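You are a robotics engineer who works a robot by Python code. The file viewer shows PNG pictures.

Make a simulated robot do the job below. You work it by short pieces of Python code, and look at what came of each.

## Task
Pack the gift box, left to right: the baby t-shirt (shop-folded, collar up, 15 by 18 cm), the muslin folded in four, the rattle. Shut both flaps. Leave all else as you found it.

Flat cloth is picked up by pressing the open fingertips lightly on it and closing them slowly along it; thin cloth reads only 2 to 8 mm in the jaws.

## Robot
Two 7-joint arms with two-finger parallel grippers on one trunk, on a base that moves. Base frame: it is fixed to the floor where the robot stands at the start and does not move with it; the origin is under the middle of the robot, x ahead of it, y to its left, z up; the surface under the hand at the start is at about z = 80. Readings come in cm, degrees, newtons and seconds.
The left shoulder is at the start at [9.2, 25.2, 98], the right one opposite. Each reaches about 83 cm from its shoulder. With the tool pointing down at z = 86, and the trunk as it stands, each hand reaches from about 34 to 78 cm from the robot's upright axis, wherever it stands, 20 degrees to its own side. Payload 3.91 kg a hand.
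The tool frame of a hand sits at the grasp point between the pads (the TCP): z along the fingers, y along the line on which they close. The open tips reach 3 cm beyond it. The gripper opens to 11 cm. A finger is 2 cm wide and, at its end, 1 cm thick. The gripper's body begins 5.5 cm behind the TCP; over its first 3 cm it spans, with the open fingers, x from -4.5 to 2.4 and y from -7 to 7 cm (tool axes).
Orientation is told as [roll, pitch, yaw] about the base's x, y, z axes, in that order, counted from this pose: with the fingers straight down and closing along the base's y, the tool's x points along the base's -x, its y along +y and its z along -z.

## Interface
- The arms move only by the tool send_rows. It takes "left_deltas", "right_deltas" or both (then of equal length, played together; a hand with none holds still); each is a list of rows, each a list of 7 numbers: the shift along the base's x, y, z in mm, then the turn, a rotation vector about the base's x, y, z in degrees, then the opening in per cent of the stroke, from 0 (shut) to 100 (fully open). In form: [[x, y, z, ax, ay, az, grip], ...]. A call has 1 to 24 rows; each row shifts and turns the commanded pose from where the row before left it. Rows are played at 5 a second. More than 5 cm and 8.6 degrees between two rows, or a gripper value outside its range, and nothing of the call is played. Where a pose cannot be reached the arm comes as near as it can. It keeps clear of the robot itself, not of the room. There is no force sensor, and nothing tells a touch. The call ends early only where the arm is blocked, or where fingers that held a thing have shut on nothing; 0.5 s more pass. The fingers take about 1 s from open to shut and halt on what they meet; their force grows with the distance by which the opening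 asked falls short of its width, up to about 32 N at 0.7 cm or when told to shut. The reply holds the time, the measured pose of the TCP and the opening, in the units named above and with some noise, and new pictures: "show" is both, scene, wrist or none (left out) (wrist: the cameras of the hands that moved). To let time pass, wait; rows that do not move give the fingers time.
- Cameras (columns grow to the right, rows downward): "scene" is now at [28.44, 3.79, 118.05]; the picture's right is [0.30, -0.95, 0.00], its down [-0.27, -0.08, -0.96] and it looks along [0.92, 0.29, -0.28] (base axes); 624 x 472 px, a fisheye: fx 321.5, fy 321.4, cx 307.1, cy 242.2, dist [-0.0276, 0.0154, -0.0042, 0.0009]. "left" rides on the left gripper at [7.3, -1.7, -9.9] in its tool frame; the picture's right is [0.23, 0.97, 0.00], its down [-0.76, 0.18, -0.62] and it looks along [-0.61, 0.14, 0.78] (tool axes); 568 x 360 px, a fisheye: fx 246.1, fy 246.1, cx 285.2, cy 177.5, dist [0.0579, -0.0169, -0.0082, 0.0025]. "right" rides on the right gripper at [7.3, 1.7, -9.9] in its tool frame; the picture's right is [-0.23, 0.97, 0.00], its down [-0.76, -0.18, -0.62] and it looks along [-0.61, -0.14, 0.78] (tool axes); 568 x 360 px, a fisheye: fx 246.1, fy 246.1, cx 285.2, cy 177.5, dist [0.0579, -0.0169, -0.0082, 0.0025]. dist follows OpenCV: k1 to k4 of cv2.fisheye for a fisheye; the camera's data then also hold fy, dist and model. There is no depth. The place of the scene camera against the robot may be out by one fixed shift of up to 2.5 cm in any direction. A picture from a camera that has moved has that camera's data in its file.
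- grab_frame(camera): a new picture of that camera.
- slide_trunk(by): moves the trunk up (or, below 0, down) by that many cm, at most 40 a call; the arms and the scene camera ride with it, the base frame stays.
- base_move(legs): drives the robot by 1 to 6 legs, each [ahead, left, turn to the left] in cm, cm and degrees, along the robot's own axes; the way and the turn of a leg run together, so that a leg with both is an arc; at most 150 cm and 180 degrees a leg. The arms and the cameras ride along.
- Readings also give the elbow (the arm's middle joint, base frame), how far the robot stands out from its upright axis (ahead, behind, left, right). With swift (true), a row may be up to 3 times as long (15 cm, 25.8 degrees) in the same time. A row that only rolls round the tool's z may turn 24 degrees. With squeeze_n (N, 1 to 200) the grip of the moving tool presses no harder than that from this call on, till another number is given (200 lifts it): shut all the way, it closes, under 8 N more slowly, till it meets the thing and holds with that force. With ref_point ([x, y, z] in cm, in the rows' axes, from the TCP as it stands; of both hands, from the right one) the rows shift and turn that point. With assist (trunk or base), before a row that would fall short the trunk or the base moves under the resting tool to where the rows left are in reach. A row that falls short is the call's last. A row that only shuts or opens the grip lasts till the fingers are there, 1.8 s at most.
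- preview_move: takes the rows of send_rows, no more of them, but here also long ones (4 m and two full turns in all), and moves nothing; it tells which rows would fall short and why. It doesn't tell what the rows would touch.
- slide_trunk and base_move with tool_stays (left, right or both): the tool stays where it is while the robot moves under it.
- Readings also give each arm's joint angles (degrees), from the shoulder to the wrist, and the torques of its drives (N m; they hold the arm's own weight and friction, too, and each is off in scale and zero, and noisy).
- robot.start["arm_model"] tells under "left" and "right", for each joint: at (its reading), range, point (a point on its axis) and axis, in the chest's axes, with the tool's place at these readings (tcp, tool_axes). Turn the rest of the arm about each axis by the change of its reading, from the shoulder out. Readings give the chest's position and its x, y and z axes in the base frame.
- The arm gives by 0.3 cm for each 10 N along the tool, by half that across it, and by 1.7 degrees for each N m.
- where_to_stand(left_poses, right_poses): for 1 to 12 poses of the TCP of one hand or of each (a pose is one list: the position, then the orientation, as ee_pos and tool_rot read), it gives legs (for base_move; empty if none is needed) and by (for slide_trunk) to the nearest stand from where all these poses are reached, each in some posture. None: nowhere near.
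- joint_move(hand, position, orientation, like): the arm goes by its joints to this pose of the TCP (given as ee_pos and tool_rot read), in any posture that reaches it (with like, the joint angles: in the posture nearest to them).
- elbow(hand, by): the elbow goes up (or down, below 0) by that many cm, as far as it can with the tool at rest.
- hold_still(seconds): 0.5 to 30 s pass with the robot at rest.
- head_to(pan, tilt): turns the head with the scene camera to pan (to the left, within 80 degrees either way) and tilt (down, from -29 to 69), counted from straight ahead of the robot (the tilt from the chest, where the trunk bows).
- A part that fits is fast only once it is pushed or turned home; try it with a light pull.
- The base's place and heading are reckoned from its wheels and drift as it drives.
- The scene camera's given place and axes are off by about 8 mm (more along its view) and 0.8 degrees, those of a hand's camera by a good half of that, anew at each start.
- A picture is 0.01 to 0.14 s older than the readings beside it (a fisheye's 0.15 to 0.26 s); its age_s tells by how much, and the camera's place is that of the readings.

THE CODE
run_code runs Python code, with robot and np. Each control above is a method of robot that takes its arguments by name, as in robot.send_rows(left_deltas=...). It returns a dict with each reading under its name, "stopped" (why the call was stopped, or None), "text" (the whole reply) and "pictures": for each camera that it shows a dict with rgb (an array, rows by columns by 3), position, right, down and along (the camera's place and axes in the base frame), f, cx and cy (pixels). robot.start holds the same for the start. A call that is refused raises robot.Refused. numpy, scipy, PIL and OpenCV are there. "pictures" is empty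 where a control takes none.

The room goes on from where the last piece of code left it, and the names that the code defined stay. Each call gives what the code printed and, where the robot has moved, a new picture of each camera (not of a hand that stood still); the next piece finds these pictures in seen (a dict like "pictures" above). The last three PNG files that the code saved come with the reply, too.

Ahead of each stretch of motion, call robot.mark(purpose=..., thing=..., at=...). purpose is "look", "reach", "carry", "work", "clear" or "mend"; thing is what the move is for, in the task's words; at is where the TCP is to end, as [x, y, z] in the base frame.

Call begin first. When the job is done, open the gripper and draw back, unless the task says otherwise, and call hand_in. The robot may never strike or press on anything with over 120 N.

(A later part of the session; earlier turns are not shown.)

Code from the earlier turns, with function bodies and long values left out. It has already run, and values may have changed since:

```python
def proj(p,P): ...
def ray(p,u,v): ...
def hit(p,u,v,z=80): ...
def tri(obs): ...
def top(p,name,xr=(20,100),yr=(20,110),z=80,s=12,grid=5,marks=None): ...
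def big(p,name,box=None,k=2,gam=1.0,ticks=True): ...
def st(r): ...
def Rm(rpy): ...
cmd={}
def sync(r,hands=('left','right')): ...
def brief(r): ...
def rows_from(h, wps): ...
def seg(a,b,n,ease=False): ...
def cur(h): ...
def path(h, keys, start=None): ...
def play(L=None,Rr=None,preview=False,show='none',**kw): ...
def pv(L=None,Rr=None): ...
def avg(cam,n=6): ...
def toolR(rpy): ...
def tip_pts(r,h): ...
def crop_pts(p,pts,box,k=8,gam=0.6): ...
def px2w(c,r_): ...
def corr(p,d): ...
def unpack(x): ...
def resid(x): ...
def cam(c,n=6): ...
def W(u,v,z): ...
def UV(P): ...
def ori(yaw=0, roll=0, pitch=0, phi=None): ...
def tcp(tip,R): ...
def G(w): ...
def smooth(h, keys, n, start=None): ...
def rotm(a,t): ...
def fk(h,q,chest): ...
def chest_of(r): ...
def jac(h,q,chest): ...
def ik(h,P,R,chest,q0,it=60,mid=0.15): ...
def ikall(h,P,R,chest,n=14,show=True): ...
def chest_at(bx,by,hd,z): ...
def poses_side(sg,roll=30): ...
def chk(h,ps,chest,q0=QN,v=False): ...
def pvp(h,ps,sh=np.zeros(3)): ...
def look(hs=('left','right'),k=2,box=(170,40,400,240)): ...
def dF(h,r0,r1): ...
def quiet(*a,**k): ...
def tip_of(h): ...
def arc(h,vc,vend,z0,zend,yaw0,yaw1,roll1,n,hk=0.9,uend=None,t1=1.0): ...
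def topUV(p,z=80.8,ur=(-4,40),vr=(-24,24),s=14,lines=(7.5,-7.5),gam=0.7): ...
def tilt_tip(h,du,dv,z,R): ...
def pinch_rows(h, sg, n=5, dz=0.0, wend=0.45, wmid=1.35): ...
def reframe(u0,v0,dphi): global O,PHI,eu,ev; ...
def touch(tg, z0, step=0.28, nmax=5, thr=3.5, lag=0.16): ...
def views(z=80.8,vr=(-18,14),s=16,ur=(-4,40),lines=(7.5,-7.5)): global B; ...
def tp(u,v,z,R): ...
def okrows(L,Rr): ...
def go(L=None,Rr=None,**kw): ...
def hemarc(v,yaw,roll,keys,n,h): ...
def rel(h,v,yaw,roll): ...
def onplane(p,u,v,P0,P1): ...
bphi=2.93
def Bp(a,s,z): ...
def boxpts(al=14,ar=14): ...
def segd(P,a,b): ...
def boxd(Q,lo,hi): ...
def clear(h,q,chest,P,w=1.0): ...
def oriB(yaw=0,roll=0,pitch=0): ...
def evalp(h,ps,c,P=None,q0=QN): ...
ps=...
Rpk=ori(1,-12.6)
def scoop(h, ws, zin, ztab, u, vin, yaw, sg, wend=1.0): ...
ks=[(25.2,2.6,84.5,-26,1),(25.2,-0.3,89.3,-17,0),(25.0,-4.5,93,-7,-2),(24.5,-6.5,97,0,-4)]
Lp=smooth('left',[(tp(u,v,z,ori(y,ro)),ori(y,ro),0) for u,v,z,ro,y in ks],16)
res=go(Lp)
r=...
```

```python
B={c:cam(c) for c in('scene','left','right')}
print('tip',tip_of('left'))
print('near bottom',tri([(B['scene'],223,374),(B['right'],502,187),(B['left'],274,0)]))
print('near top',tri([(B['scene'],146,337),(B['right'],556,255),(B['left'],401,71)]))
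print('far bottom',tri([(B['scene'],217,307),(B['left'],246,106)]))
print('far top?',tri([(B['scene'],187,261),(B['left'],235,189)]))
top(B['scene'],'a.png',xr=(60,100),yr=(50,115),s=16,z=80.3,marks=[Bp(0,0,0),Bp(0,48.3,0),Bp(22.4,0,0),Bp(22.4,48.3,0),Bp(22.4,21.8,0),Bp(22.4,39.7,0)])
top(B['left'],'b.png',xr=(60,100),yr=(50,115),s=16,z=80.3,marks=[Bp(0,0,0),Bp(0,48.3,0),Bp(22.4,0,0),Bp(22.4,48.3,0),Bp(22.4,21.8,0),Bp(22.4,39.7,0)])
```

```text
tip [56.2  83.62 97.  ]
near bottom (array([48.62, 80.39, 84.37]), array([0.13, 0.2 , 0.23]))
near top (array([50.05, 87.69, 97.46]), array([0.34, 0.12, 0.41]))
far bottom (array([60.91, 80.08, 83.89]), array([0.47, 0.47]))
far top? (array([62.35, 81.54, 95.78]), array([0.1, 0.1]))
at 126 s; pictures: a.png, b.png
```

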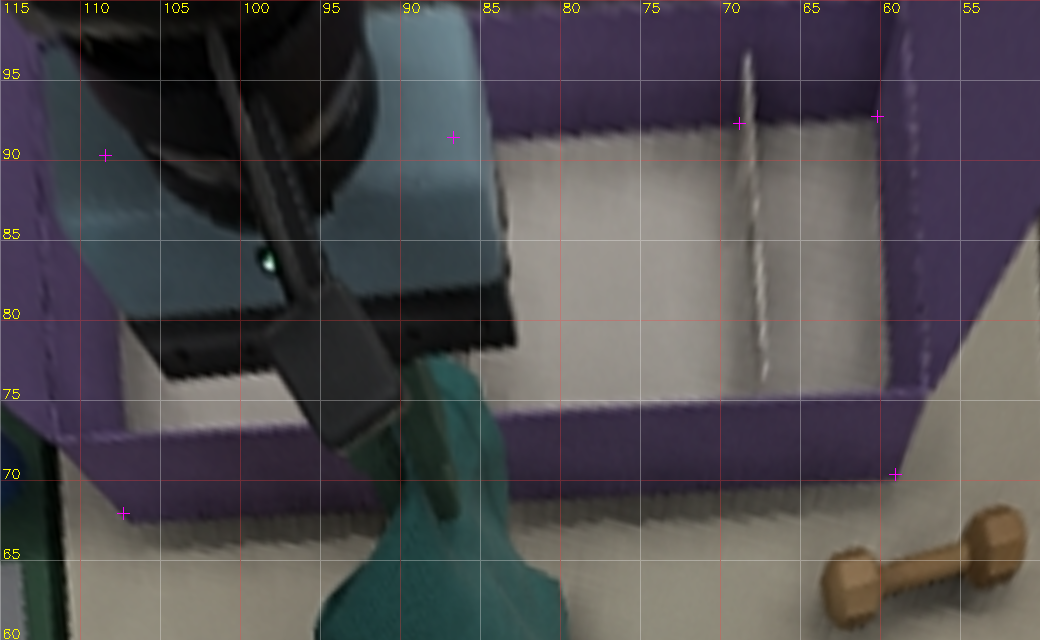

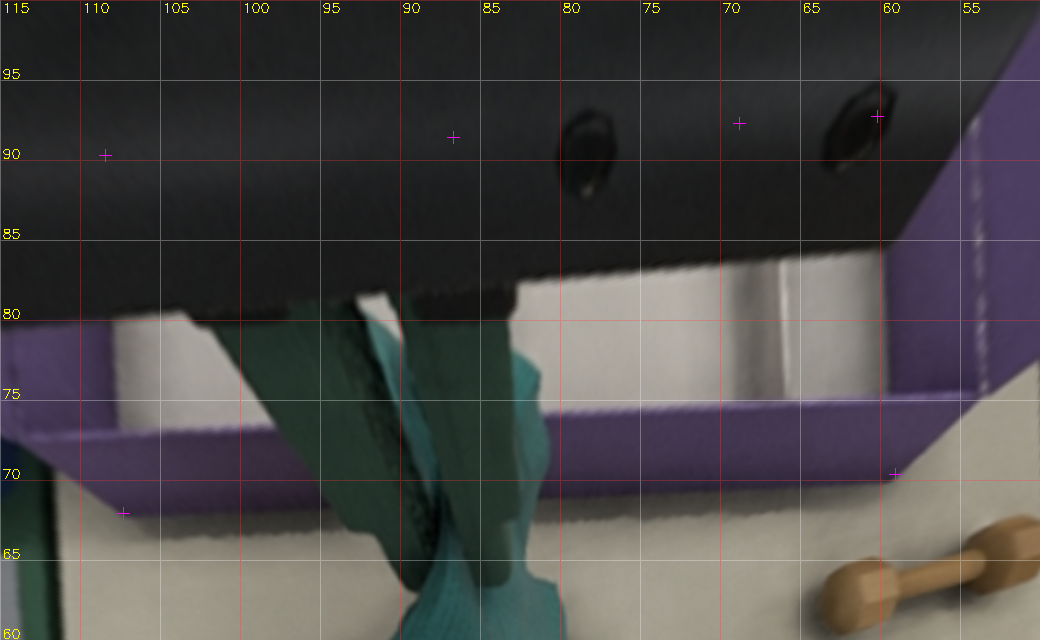

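```python
ks=[(-11,21,101.5,5),(0,14,103.5,14),(9.5,7.5,102,24),(10.3,5.0,96,30)]
Lp=smooth('left',[(tcp(Bp(a,s,z),oriB(0,ro)),oriB(0,ro),0) for a,s,z,ro in ks],22)
print(evalp('left',[w[:2] for w in Lp[3::3]],chest_of(r),q0=r['left_joint angles']))
res=go(Lp)
if res: r=res; B=look(('left',),k=3,box=(140,0,460,240)); B['scene']=cam('scene'); big(B['scene'],'b.png',box=(40,150,260,350),k=4,gam=0.6)
```

```text
27 up 16.2 | 24 fore 16.8 | 21 fore 16.3 | 19 fing 13.9 | 17 fing 10.6 | 17 fing 8.0 | 19 fing 5.9
t 130.9 stopped None {'robot x, y, heading': [9.37, 77.76, -15.5], 'chest position': [13.3, 76.81, 116.23], 'head pan, tilt': [0.1, 47.9]}
  left [78.51, 101.44, 98.57] [29.8, -0.2, 3.1] w 0.75 q [128.3, 34.6, -117.4, 62.9, 87.1, -98.2, 43.3] elb [53.79, 108.99, 120.59]
  right [42.09, 44.27, 97.06] [0.0, -0.3, 22.7] w 3.4 q [131.1, 55.0, -107.5, 125.6, 94.9, -81.1, 30.4] elb [21.31, 21.69, 120.41]
  * left joints allow a turn about the tool's z of [210.0, -130.0]
at 131 s; pictures: scene, left, h.png, b.png
```

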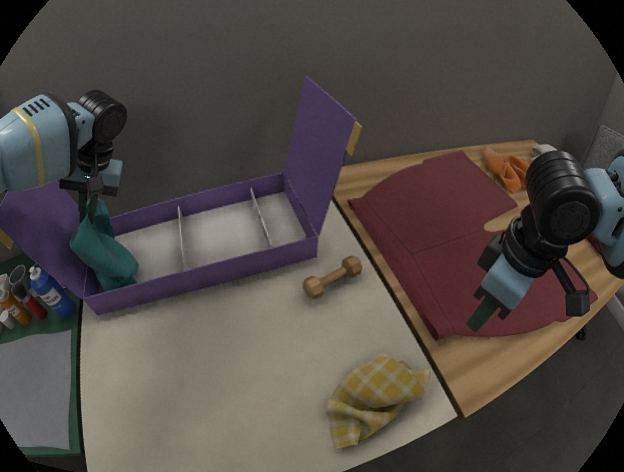

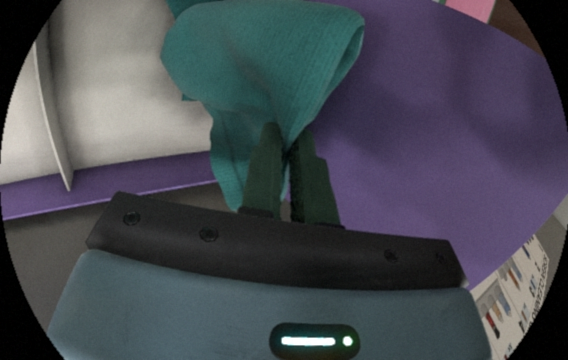

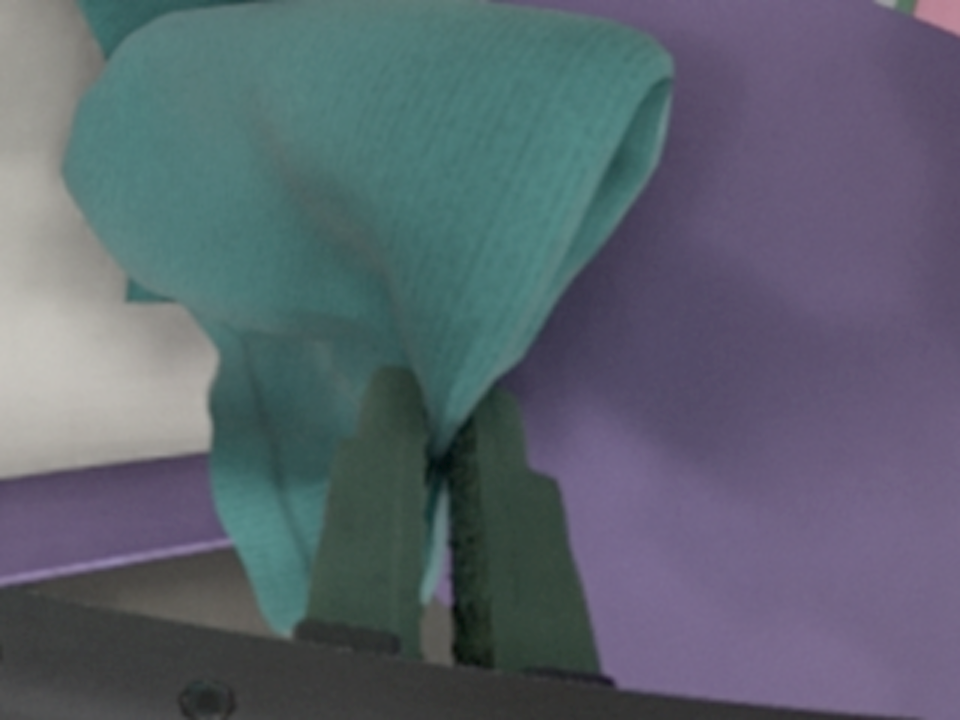

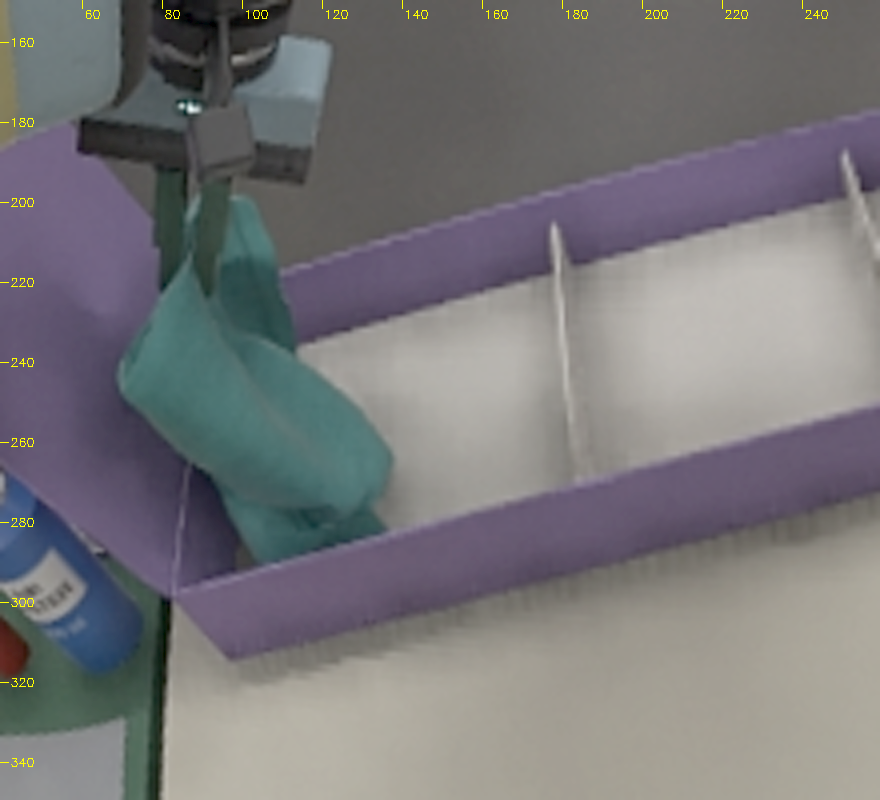

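```python
B={c:cam(c,10) for c in('scene','left','right')}
big(B['scene'],'a.png',box=(60,190,160,310),k=9,gam=0.55)
big(B['left'],'b.png',box=(120,0,400,220),k=4,gam=0.55)
big(B['right'],'c.png',box=(420,180,568,360),k=5,gam=0.55)
```

```text
at 132 s; pictures: a.png, b.png, c.png
```

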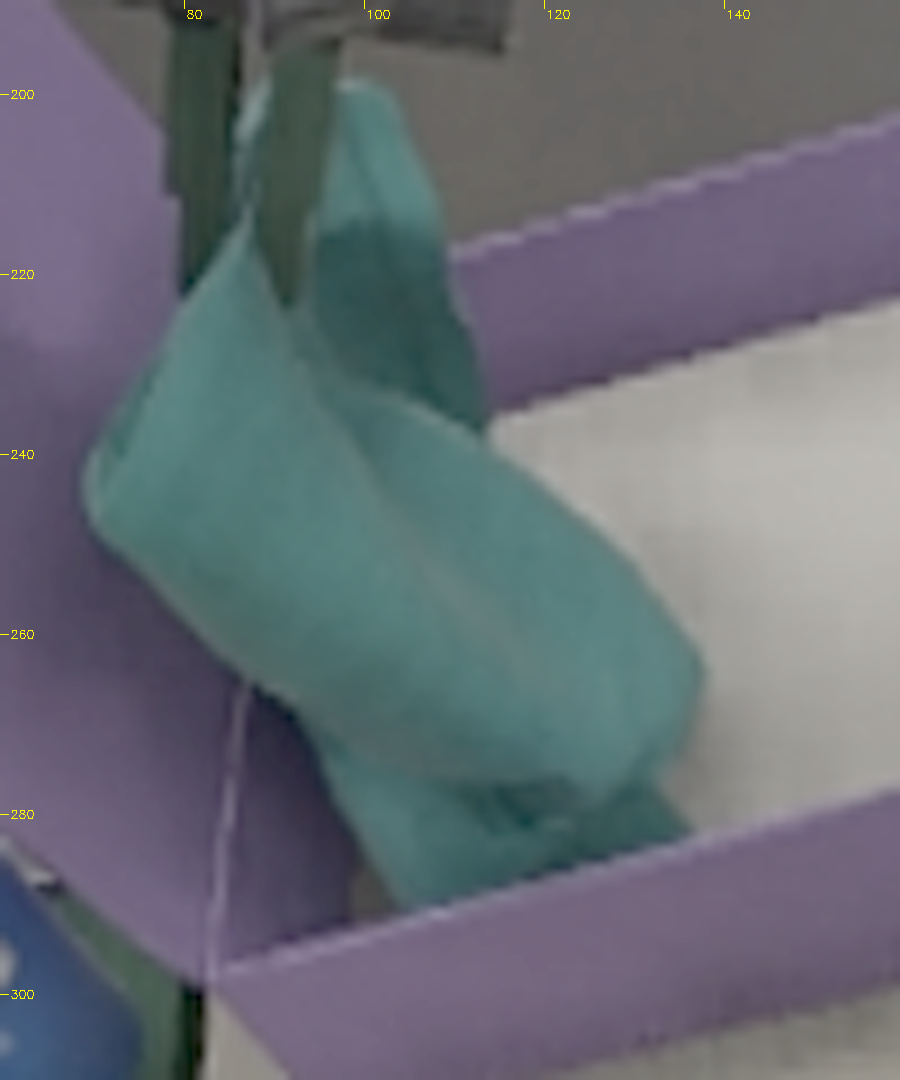

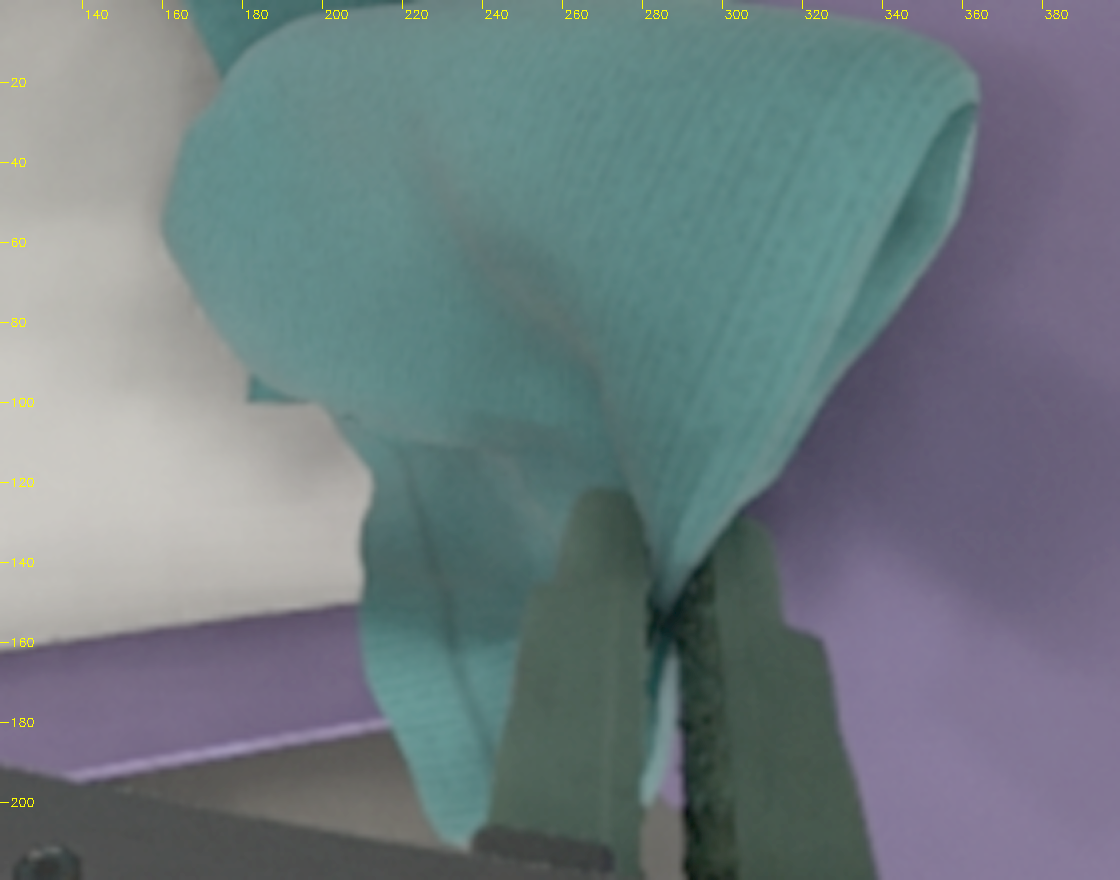

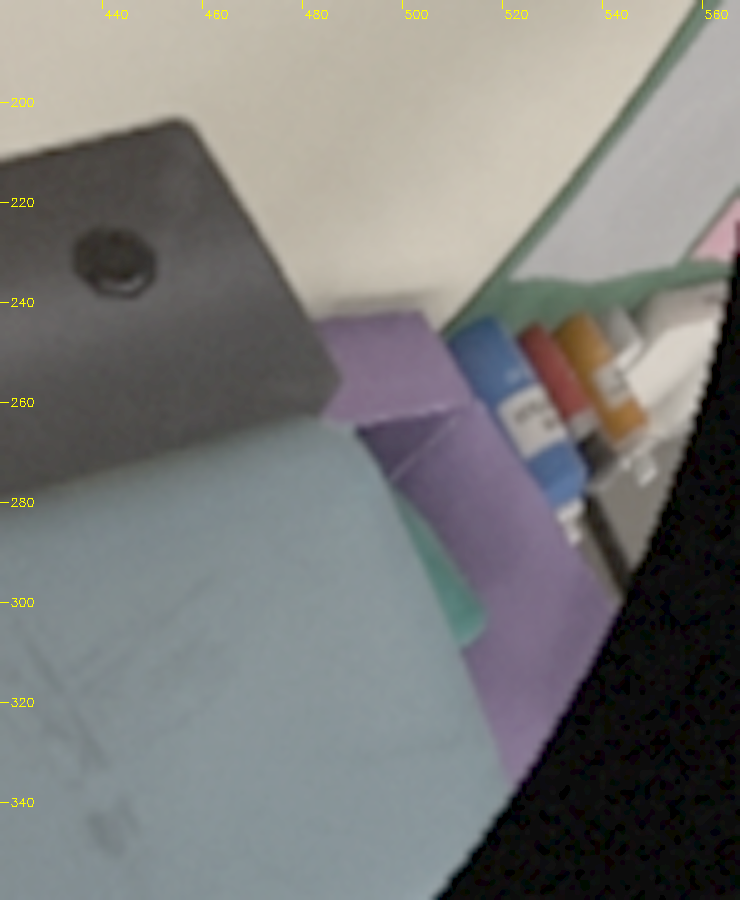

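```python
print(r['left_joint angles'])
ks=[(9.5,7.5,104,18,-5),(6,13,112,5,-15),(-6,20,113,0,-10),(-14,27,111,0,0)]
Lp=smooth('left',[(tcp(Bp(a,s,z),oriB(0,ro,pi_)),oriB(0,ro,pi_),0) for a,s,z,ro,pi_ in ks],22)
print(evalp('left',[w[:2] for w in Lp[3::3]],chest_of(r),q0=r['left_joint angles'])); pv(Lp); print(Lp[-1][0])
```

```text
[128.3, 34.6, -117.4, 62.9, 87.1, -98.2, 43.3]
20 fing 8.7 | 21 fing 12.4 | 22 body 16.6 | 19 fore 19.2 | 19 up 19.6 | 19 up 19.5 | 21 up 19.3
every row is in reach
[ 55.33  79.62 114.  ]
at 132 s; pictures: scene
```

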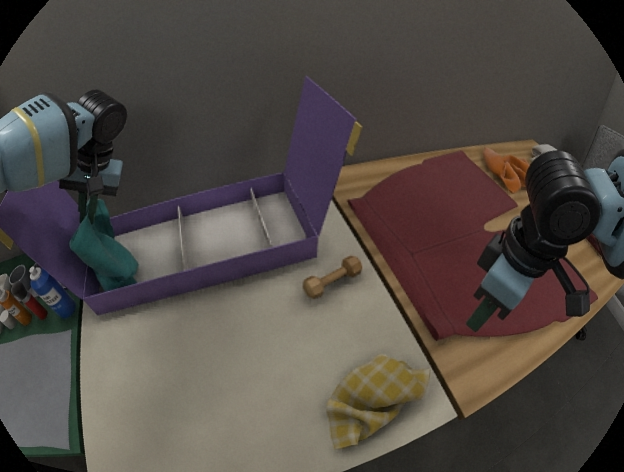

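```python
ks=[(10,7,105,18,-5),(8,11,114,5,-15),(-4,19,115,0,-10),(-14,28,113,0,0)]
Lp=smooth('left',[(tcp(Bp(a,s,z),oriB(0,ro,pi_)),oriB(0,ro,pi_),0) for a,s,z,ro,pi_ in ks],22)
robot.mark(purpose="mend",thing="the baby t-shirt, whose side flap dropped open",at=Lp[-1][0].tolist())
res=go(Lp)
if res:
    r=res; B={c:cam(c) for c in('scene','left','right')}
    big(B['scene'],'a.png',box=(90,150,340,430),k=4,gam=0.6); big(B['left'],'b.png',box=(120,0,420,240),k=3,gam=0.6); big(B['right'],'c.png',box=(380,100,568,360),k=4,gam=0.6)
```

```text
t 136.5 stopped None {'robot x, y, heading': [9.37, 77.76, -15.5], 'chest position': [13.3, 76.79, 116.22], 'head pan, tilt': [0.1, 47.9]}
  left [55.39, 78.68, 115.99] [-0.2, 0.0, 3.1] w 0.75 q [147.7, 33.2, -96.8, 103.1, 118.9, -94.7, 88.4] elb [50.2, 108.9, 131.0]
  right [42.09, 44.25, 97.05] [0.0, -0.3, 22.7] w 3.4 q [131.2, 55.0, -107.5, 125.6, 94.9, -81.1, 30.4] elb [21.31, 21.69, 120.41]
  * left joints allow a turn about the tool's z of [260.0, -90.0]
at 137 s; pictures: scene, left, a.png, b.png, c.png
```

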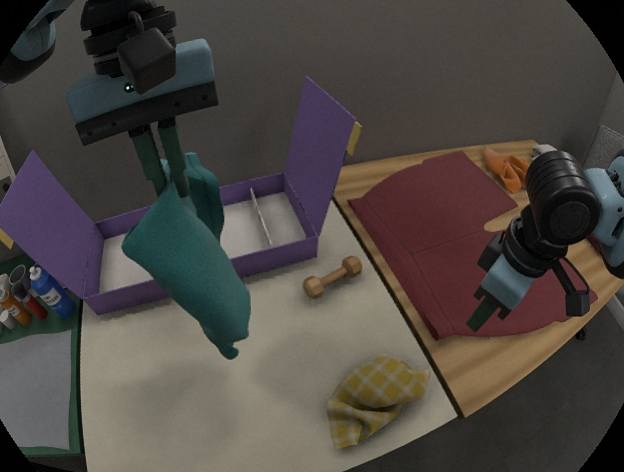

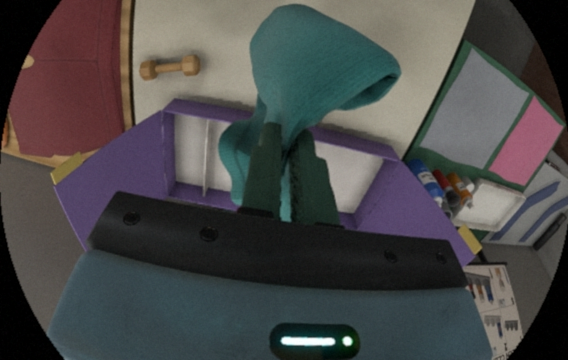

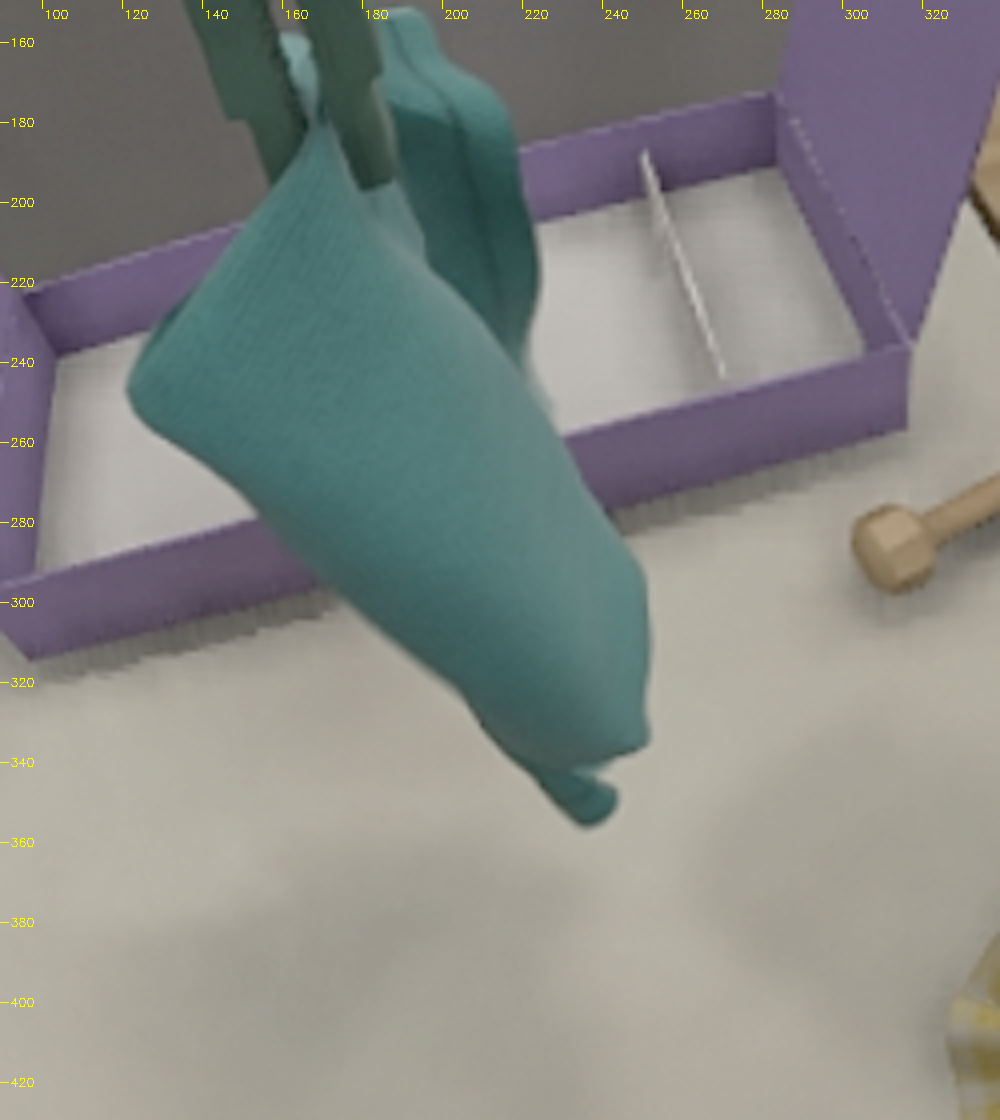

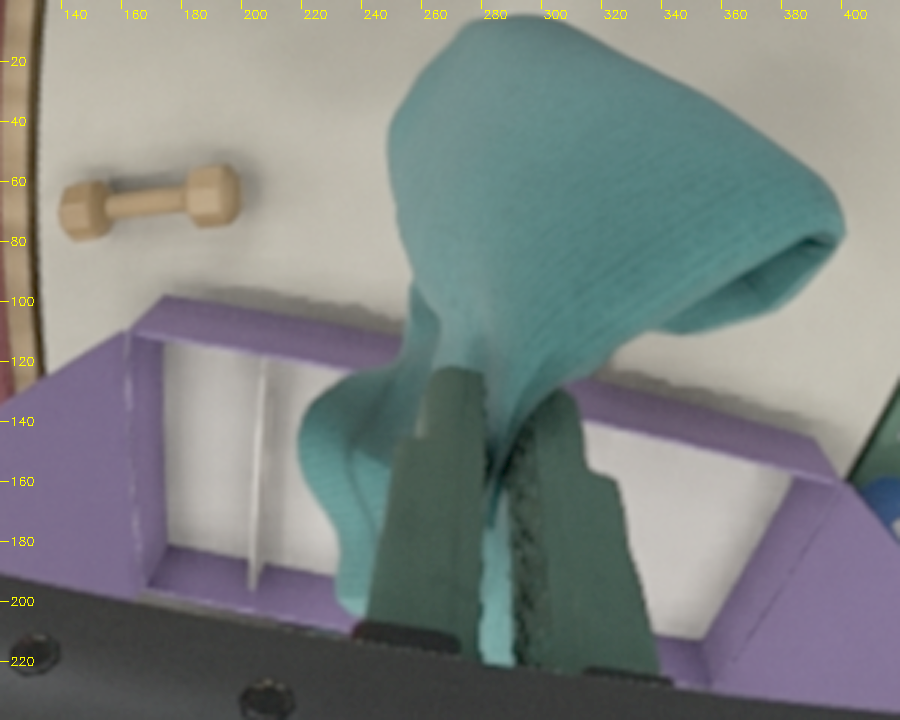

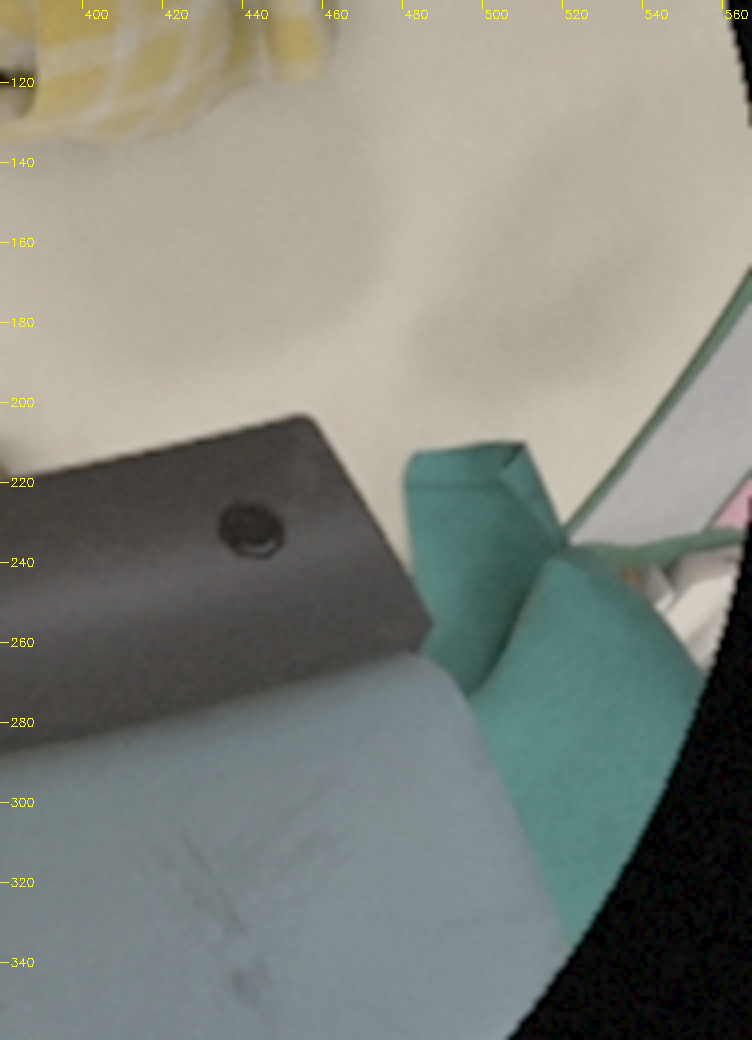

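```python
print(tip_of('left'),tri([(B['scene'],237,355),(B['right'],510,211)]),tri([(B['scene'],250,335),(B['right'],518,239)]))
```

```text
[ 55.38  78.62 113.  ] (array([48.67, 77.09, 89.95]), array([0.17, 0.17])) (array([48.82, 74.43, 94.88]), array([0.12, 0.12]))
at 137 s; pictures: none, as the robot has not moved
```

```python
ks=[(55.6,73,105.5,0),(55.6,75,101.5,-3),(55.6,83,97,-12),(55.6,92,89.5,-22),(55.6,98,82.0,-30)]
Lp=smooth('left',[(tcp([x,y,z],oriB(0,ro)),oriB(0,ro),0) for x,y,z,ro in ks],24)
print(evalp('left',[w[:2] for w in Lp[3::4]],chest_of(r),q0=r['left_joint angles']))
res=go(Lp)
if res:
    r=res; B={c:cam(c) for c in('scene','left','right')}
    big(B['scene'],'a.png',box=(60,240,360,450),k=4,gam=0.6); big(B['left'],'b.png',box=(20,0,420,240),k=3,gam=0.6)
```

```text
26 body 18.1 | 32 up 15.7 | 22 fore 13.7 | 16 fore 11.3 | 18 body 7.8 | 23 fore 5.9
t 144.3 stopped None {'robot x, y, heading': [9.37, 77.76, -15.5], 'chest position': [13.27, 76.84, 116.35], 'head pan, tilt': [0.1, 47.9]}
  left [55.56, 99.47, 84.64] [-29.9, -0.1, 3.1] w 0.75 q [111.5, 83.5, -113.9, 120.3, 97.2, -42.7, 45.6] elb [36.9, 130.4, 113.89]
  right [42.09, 44.27, 97.05] [0.0, -0.3, 22.7] w 3.4 q [130.9, 55.0, -107.6, 125.5, 94.7, -80.9, 30.3] elb [21.31, 21.79, 120.49]
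  * left joints allow a turn about the tool's z of [210.0, -120.0]
at 144 s; pictures: scene, left, a.png, b.png
```

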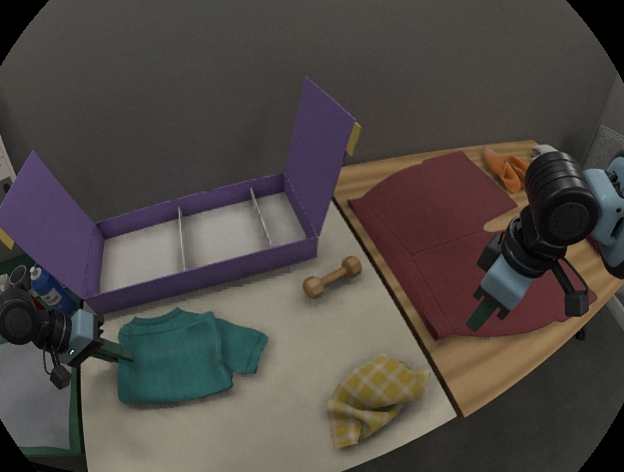

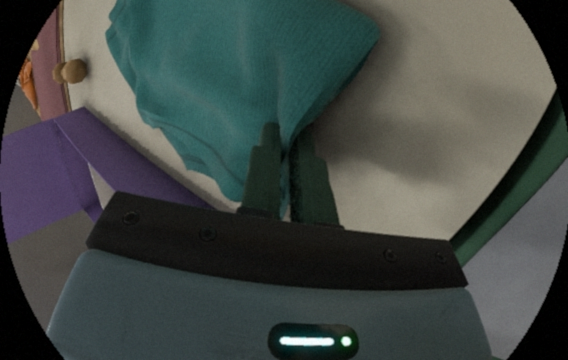

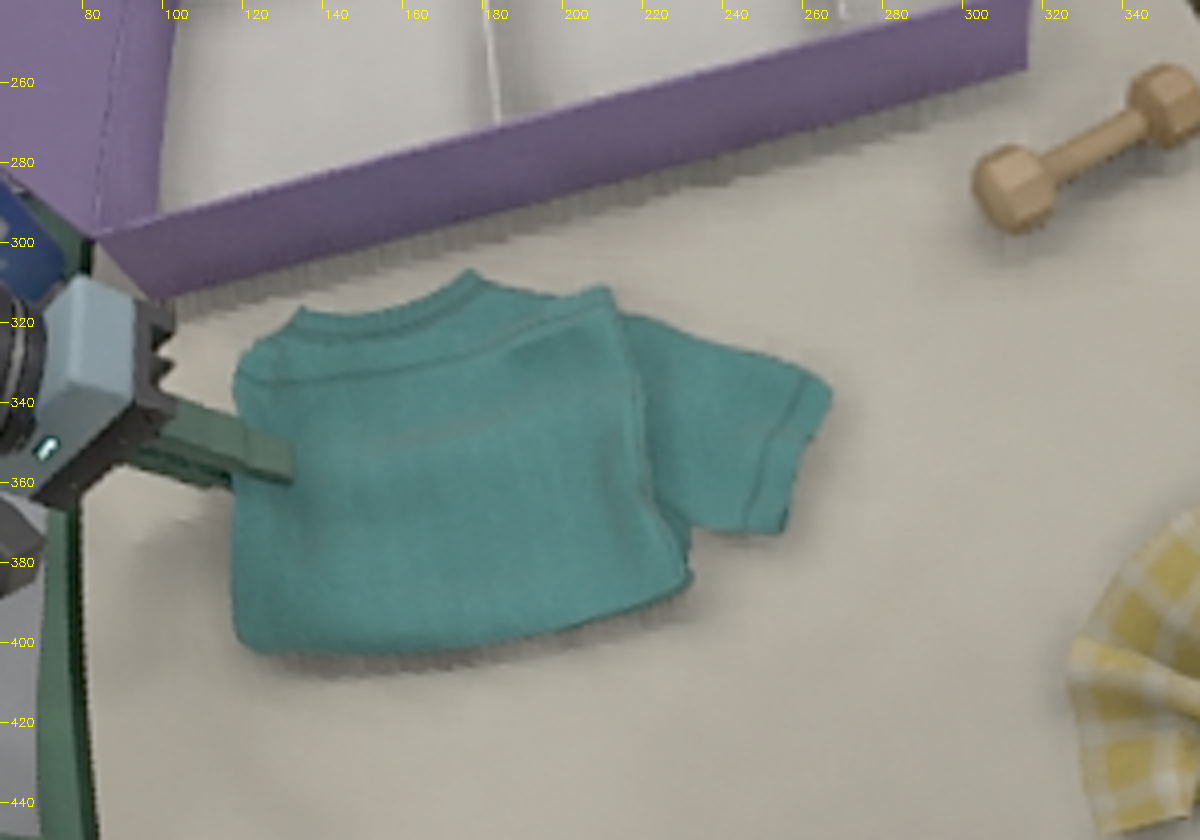

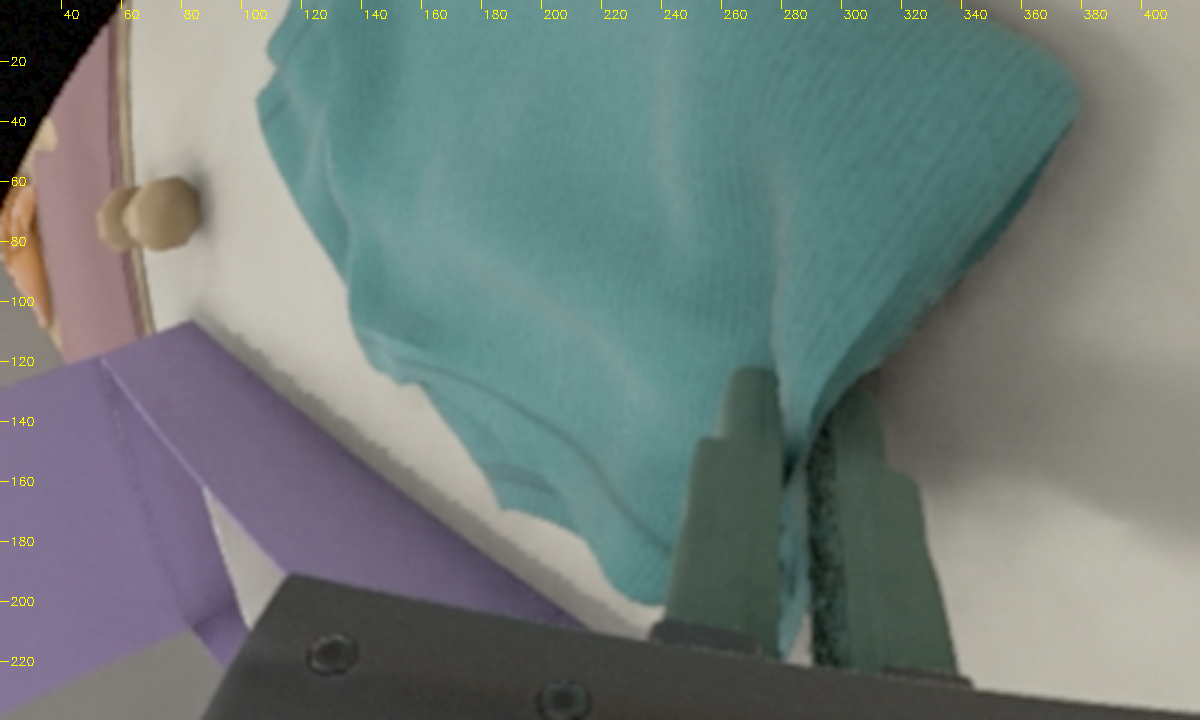

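```python
def unscoop(h,ws,ths,zin,Pin,yaw,sg,phi):
    out=[]
    for w,th,zi in zip(ws,ths,zin):
        R=ori(yaw,-sg*th,phi=phi); tip=np.r_[Pin[:2],zi]+sg*R.apply([0,w/2,0]); out.append((tcp(tip,R),R,G(w)))
    return out
Pin=tip_of('left')-cmd['left']['R'].apply([0,0.4,0])
Lp=unscoop('left',[1.6,2.6,3.6,4.5,5.2],[27,22,18,15,13],[82.0,81.9,81.9,82.0,82.3],Pin,0,1,bphi)
Lp+=smooth('left',[(Lp[-1][0]+[0,0.5,4],oriB(0,-10),G(5)),([55,104,93],oriB(-90,-7),G(3.2))],16,start=Lp[-1])
res=go(Lp)
if res:
    r=robot.base_move(legs=[[-9.3,9.0,15.5]],tool_stays='left'); brief(r); sync(r)
    B={c:cam(c) for c in('scene','left','right')}
    top(B['scene'],'a.png',xr=(26,72),yr=(62,112),s=22,z=81)
```

```text
t 149.3 stopped None {'robot x, y, heading': [9.37, 77.76, -15.5], 'chest position': [13.26, 76.84, 116.4], 'head pan, tilt': [0.1, 47.9]}
  left [55.05, 104.03, 92.98] [0.0, -6.9, -87.2] w 3.27 q [124.4, 84.9, -107.2, 127.4, 89.3, -77.3, -29.5] elb [36.42, 130.7, 115.61]
  right [42.09, 44.27, 97.05] [0.0, -0.3, 22.7] w 3.4 q [130.8, 55.0, -107.7, 125.5, 94.6, -80.8, 30.3] elb [21.3, 21.81, 120.61]
  * left joints allow a turn about the tool's z of [140.0, -200.0]
t 152.6 stopped None {'robot x, y, heading': [1.6, 88.04, 0.1], 'chest position': [5.68, 87.96, 116.31], 'head pan, tilt': [0.1, 47.9]}
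  left [55.2, 103.94, 93.0] [-0.1, -6.7, -86.8] w 3.27 q [121.8, 35.0, -105.8, 93.5, 98.5, -72.1, -30.4] elb [36.31, 129.92, 118.1]
  right [42.17, 64.37, 97.01] [0.0, -0.3, 38.3] w 3.4 q [131.0, 55.0, -107.6, 125.5, 94.7, -81.0, 30.3] elb [28.2, 37.09, 120.49]
at 153 s; pictures: scene, right, left, a.png
```

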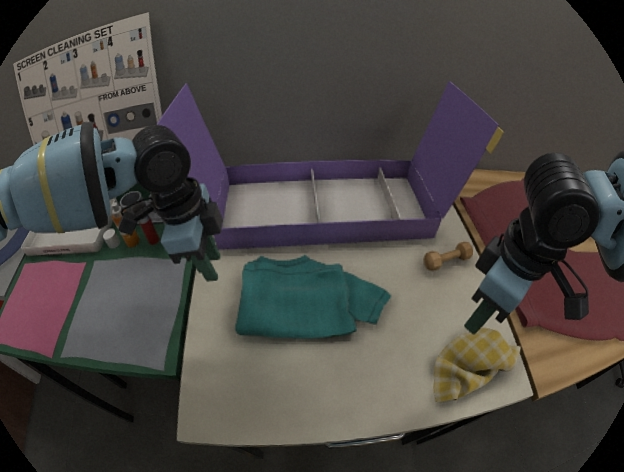

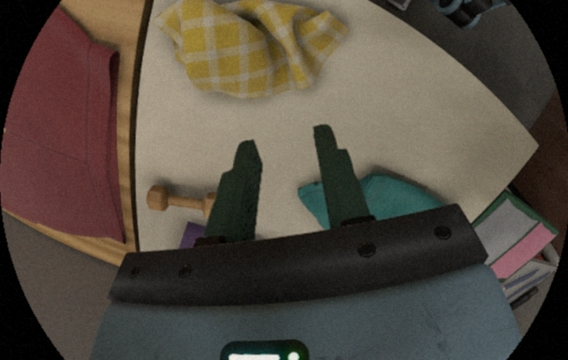

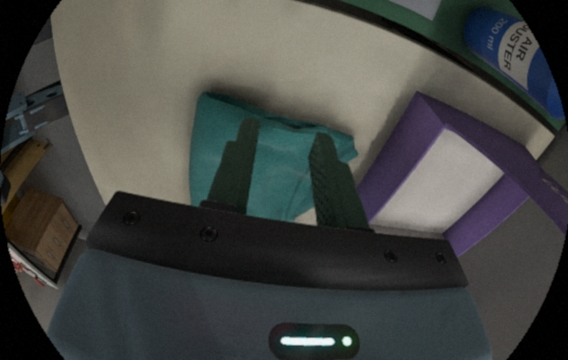

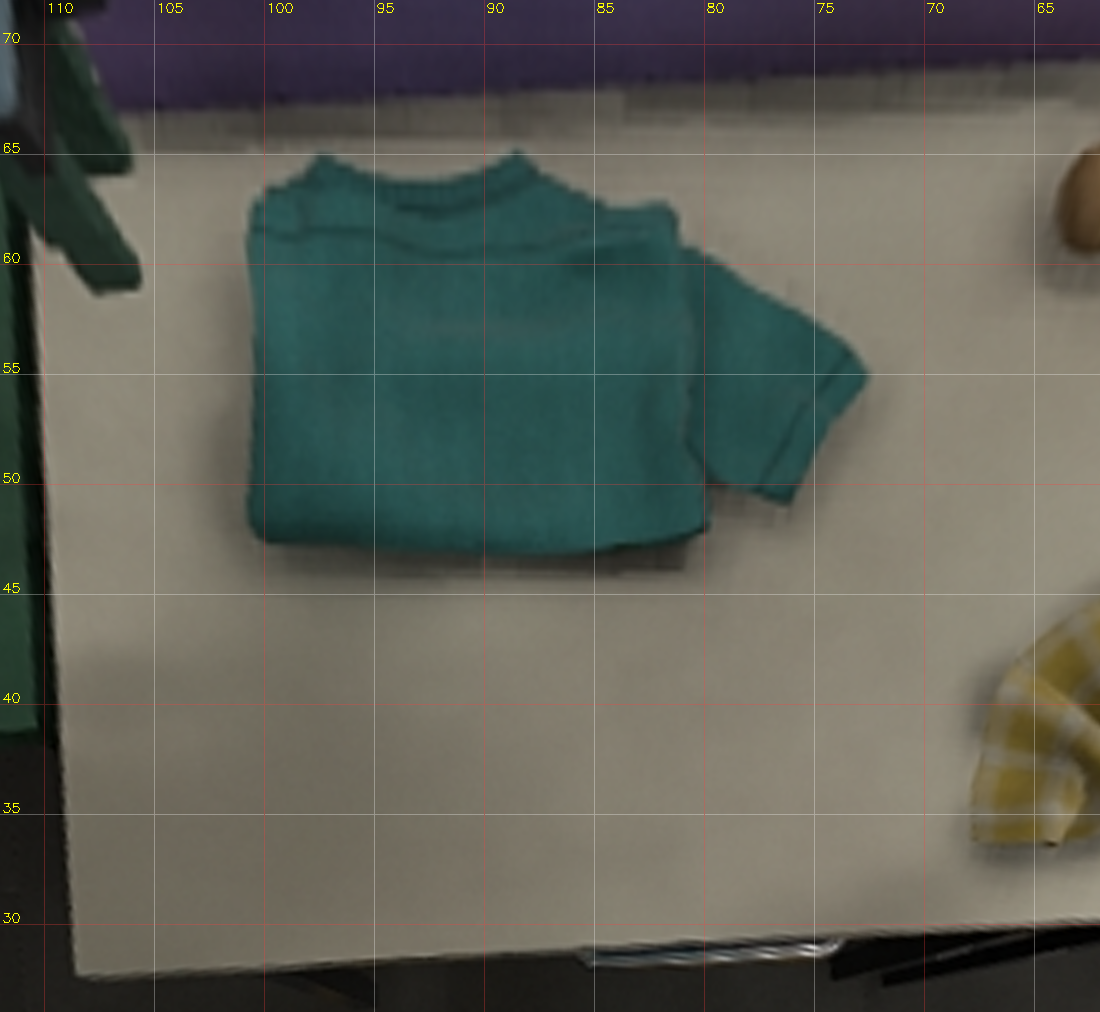

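```python
O=np.array([29.8,93.0]); PHI=0; reframe(0,0,0)
Ly=ori(-90,-3); Ry=ori(90,3)
Lp=smooth('left',[(tp(31,5.6,85,Ly),Ly,G(3.2))],12)
Rp=smooth('right',[([52,76,93],ori(70),G(3.2)),(tp(31,-9.8,85,Ry),Ry,G(3.2))],12)
robot.mark(purpose="mend",thing="the baby t-shirt's hem, to open the half fold",at=Rp[-1][0].tolist())
res=go(Lp,Rp)
if res:
    r=res; B={c:cam(c) for c in('scene','left','right')}
    big(B['left'],'a.png',box=(160,20,400,230),k=4,gam=0.6); big(B['right'],'b.png',box=(160,20,400,230),k=4,gam=0.6); big(B['scene'],'c.png',box=(220,220,400,350),k=6,gam=0.6)
```

```text
t 155.9 stopped None {'robot x, y, heading': [1.59, 88.05, 0.1], 'chest position': [5.63, 88.0, 116.29], 'head pan, tilt': [0.1, 47.9]}
  left [60.79, 98.82, 87.99] [-0.1, -3.1, -90.0] w 3.27 q [115.0, 19.0, -105.7, 71.0, 97.2, -72.8, -39.1] elb [39.9, 121.19, 114.6]
  right [60.74, 83.06, 88.02] [0.1, -3.0, 89.9] w 3.4 q [113.2, 10.3, -103.2, 64.4, 96.2, -74.7, -36.6] elb [40.61, 59.69, 113.68]
  * left joints allow a turn about the tool's z of [130.0, -210.0]
  * right joints allow a turn about the tool's z of [210.0, -130.0]
at 156 s; pictures: scene, right, left, a.png, b.png, c.png
```

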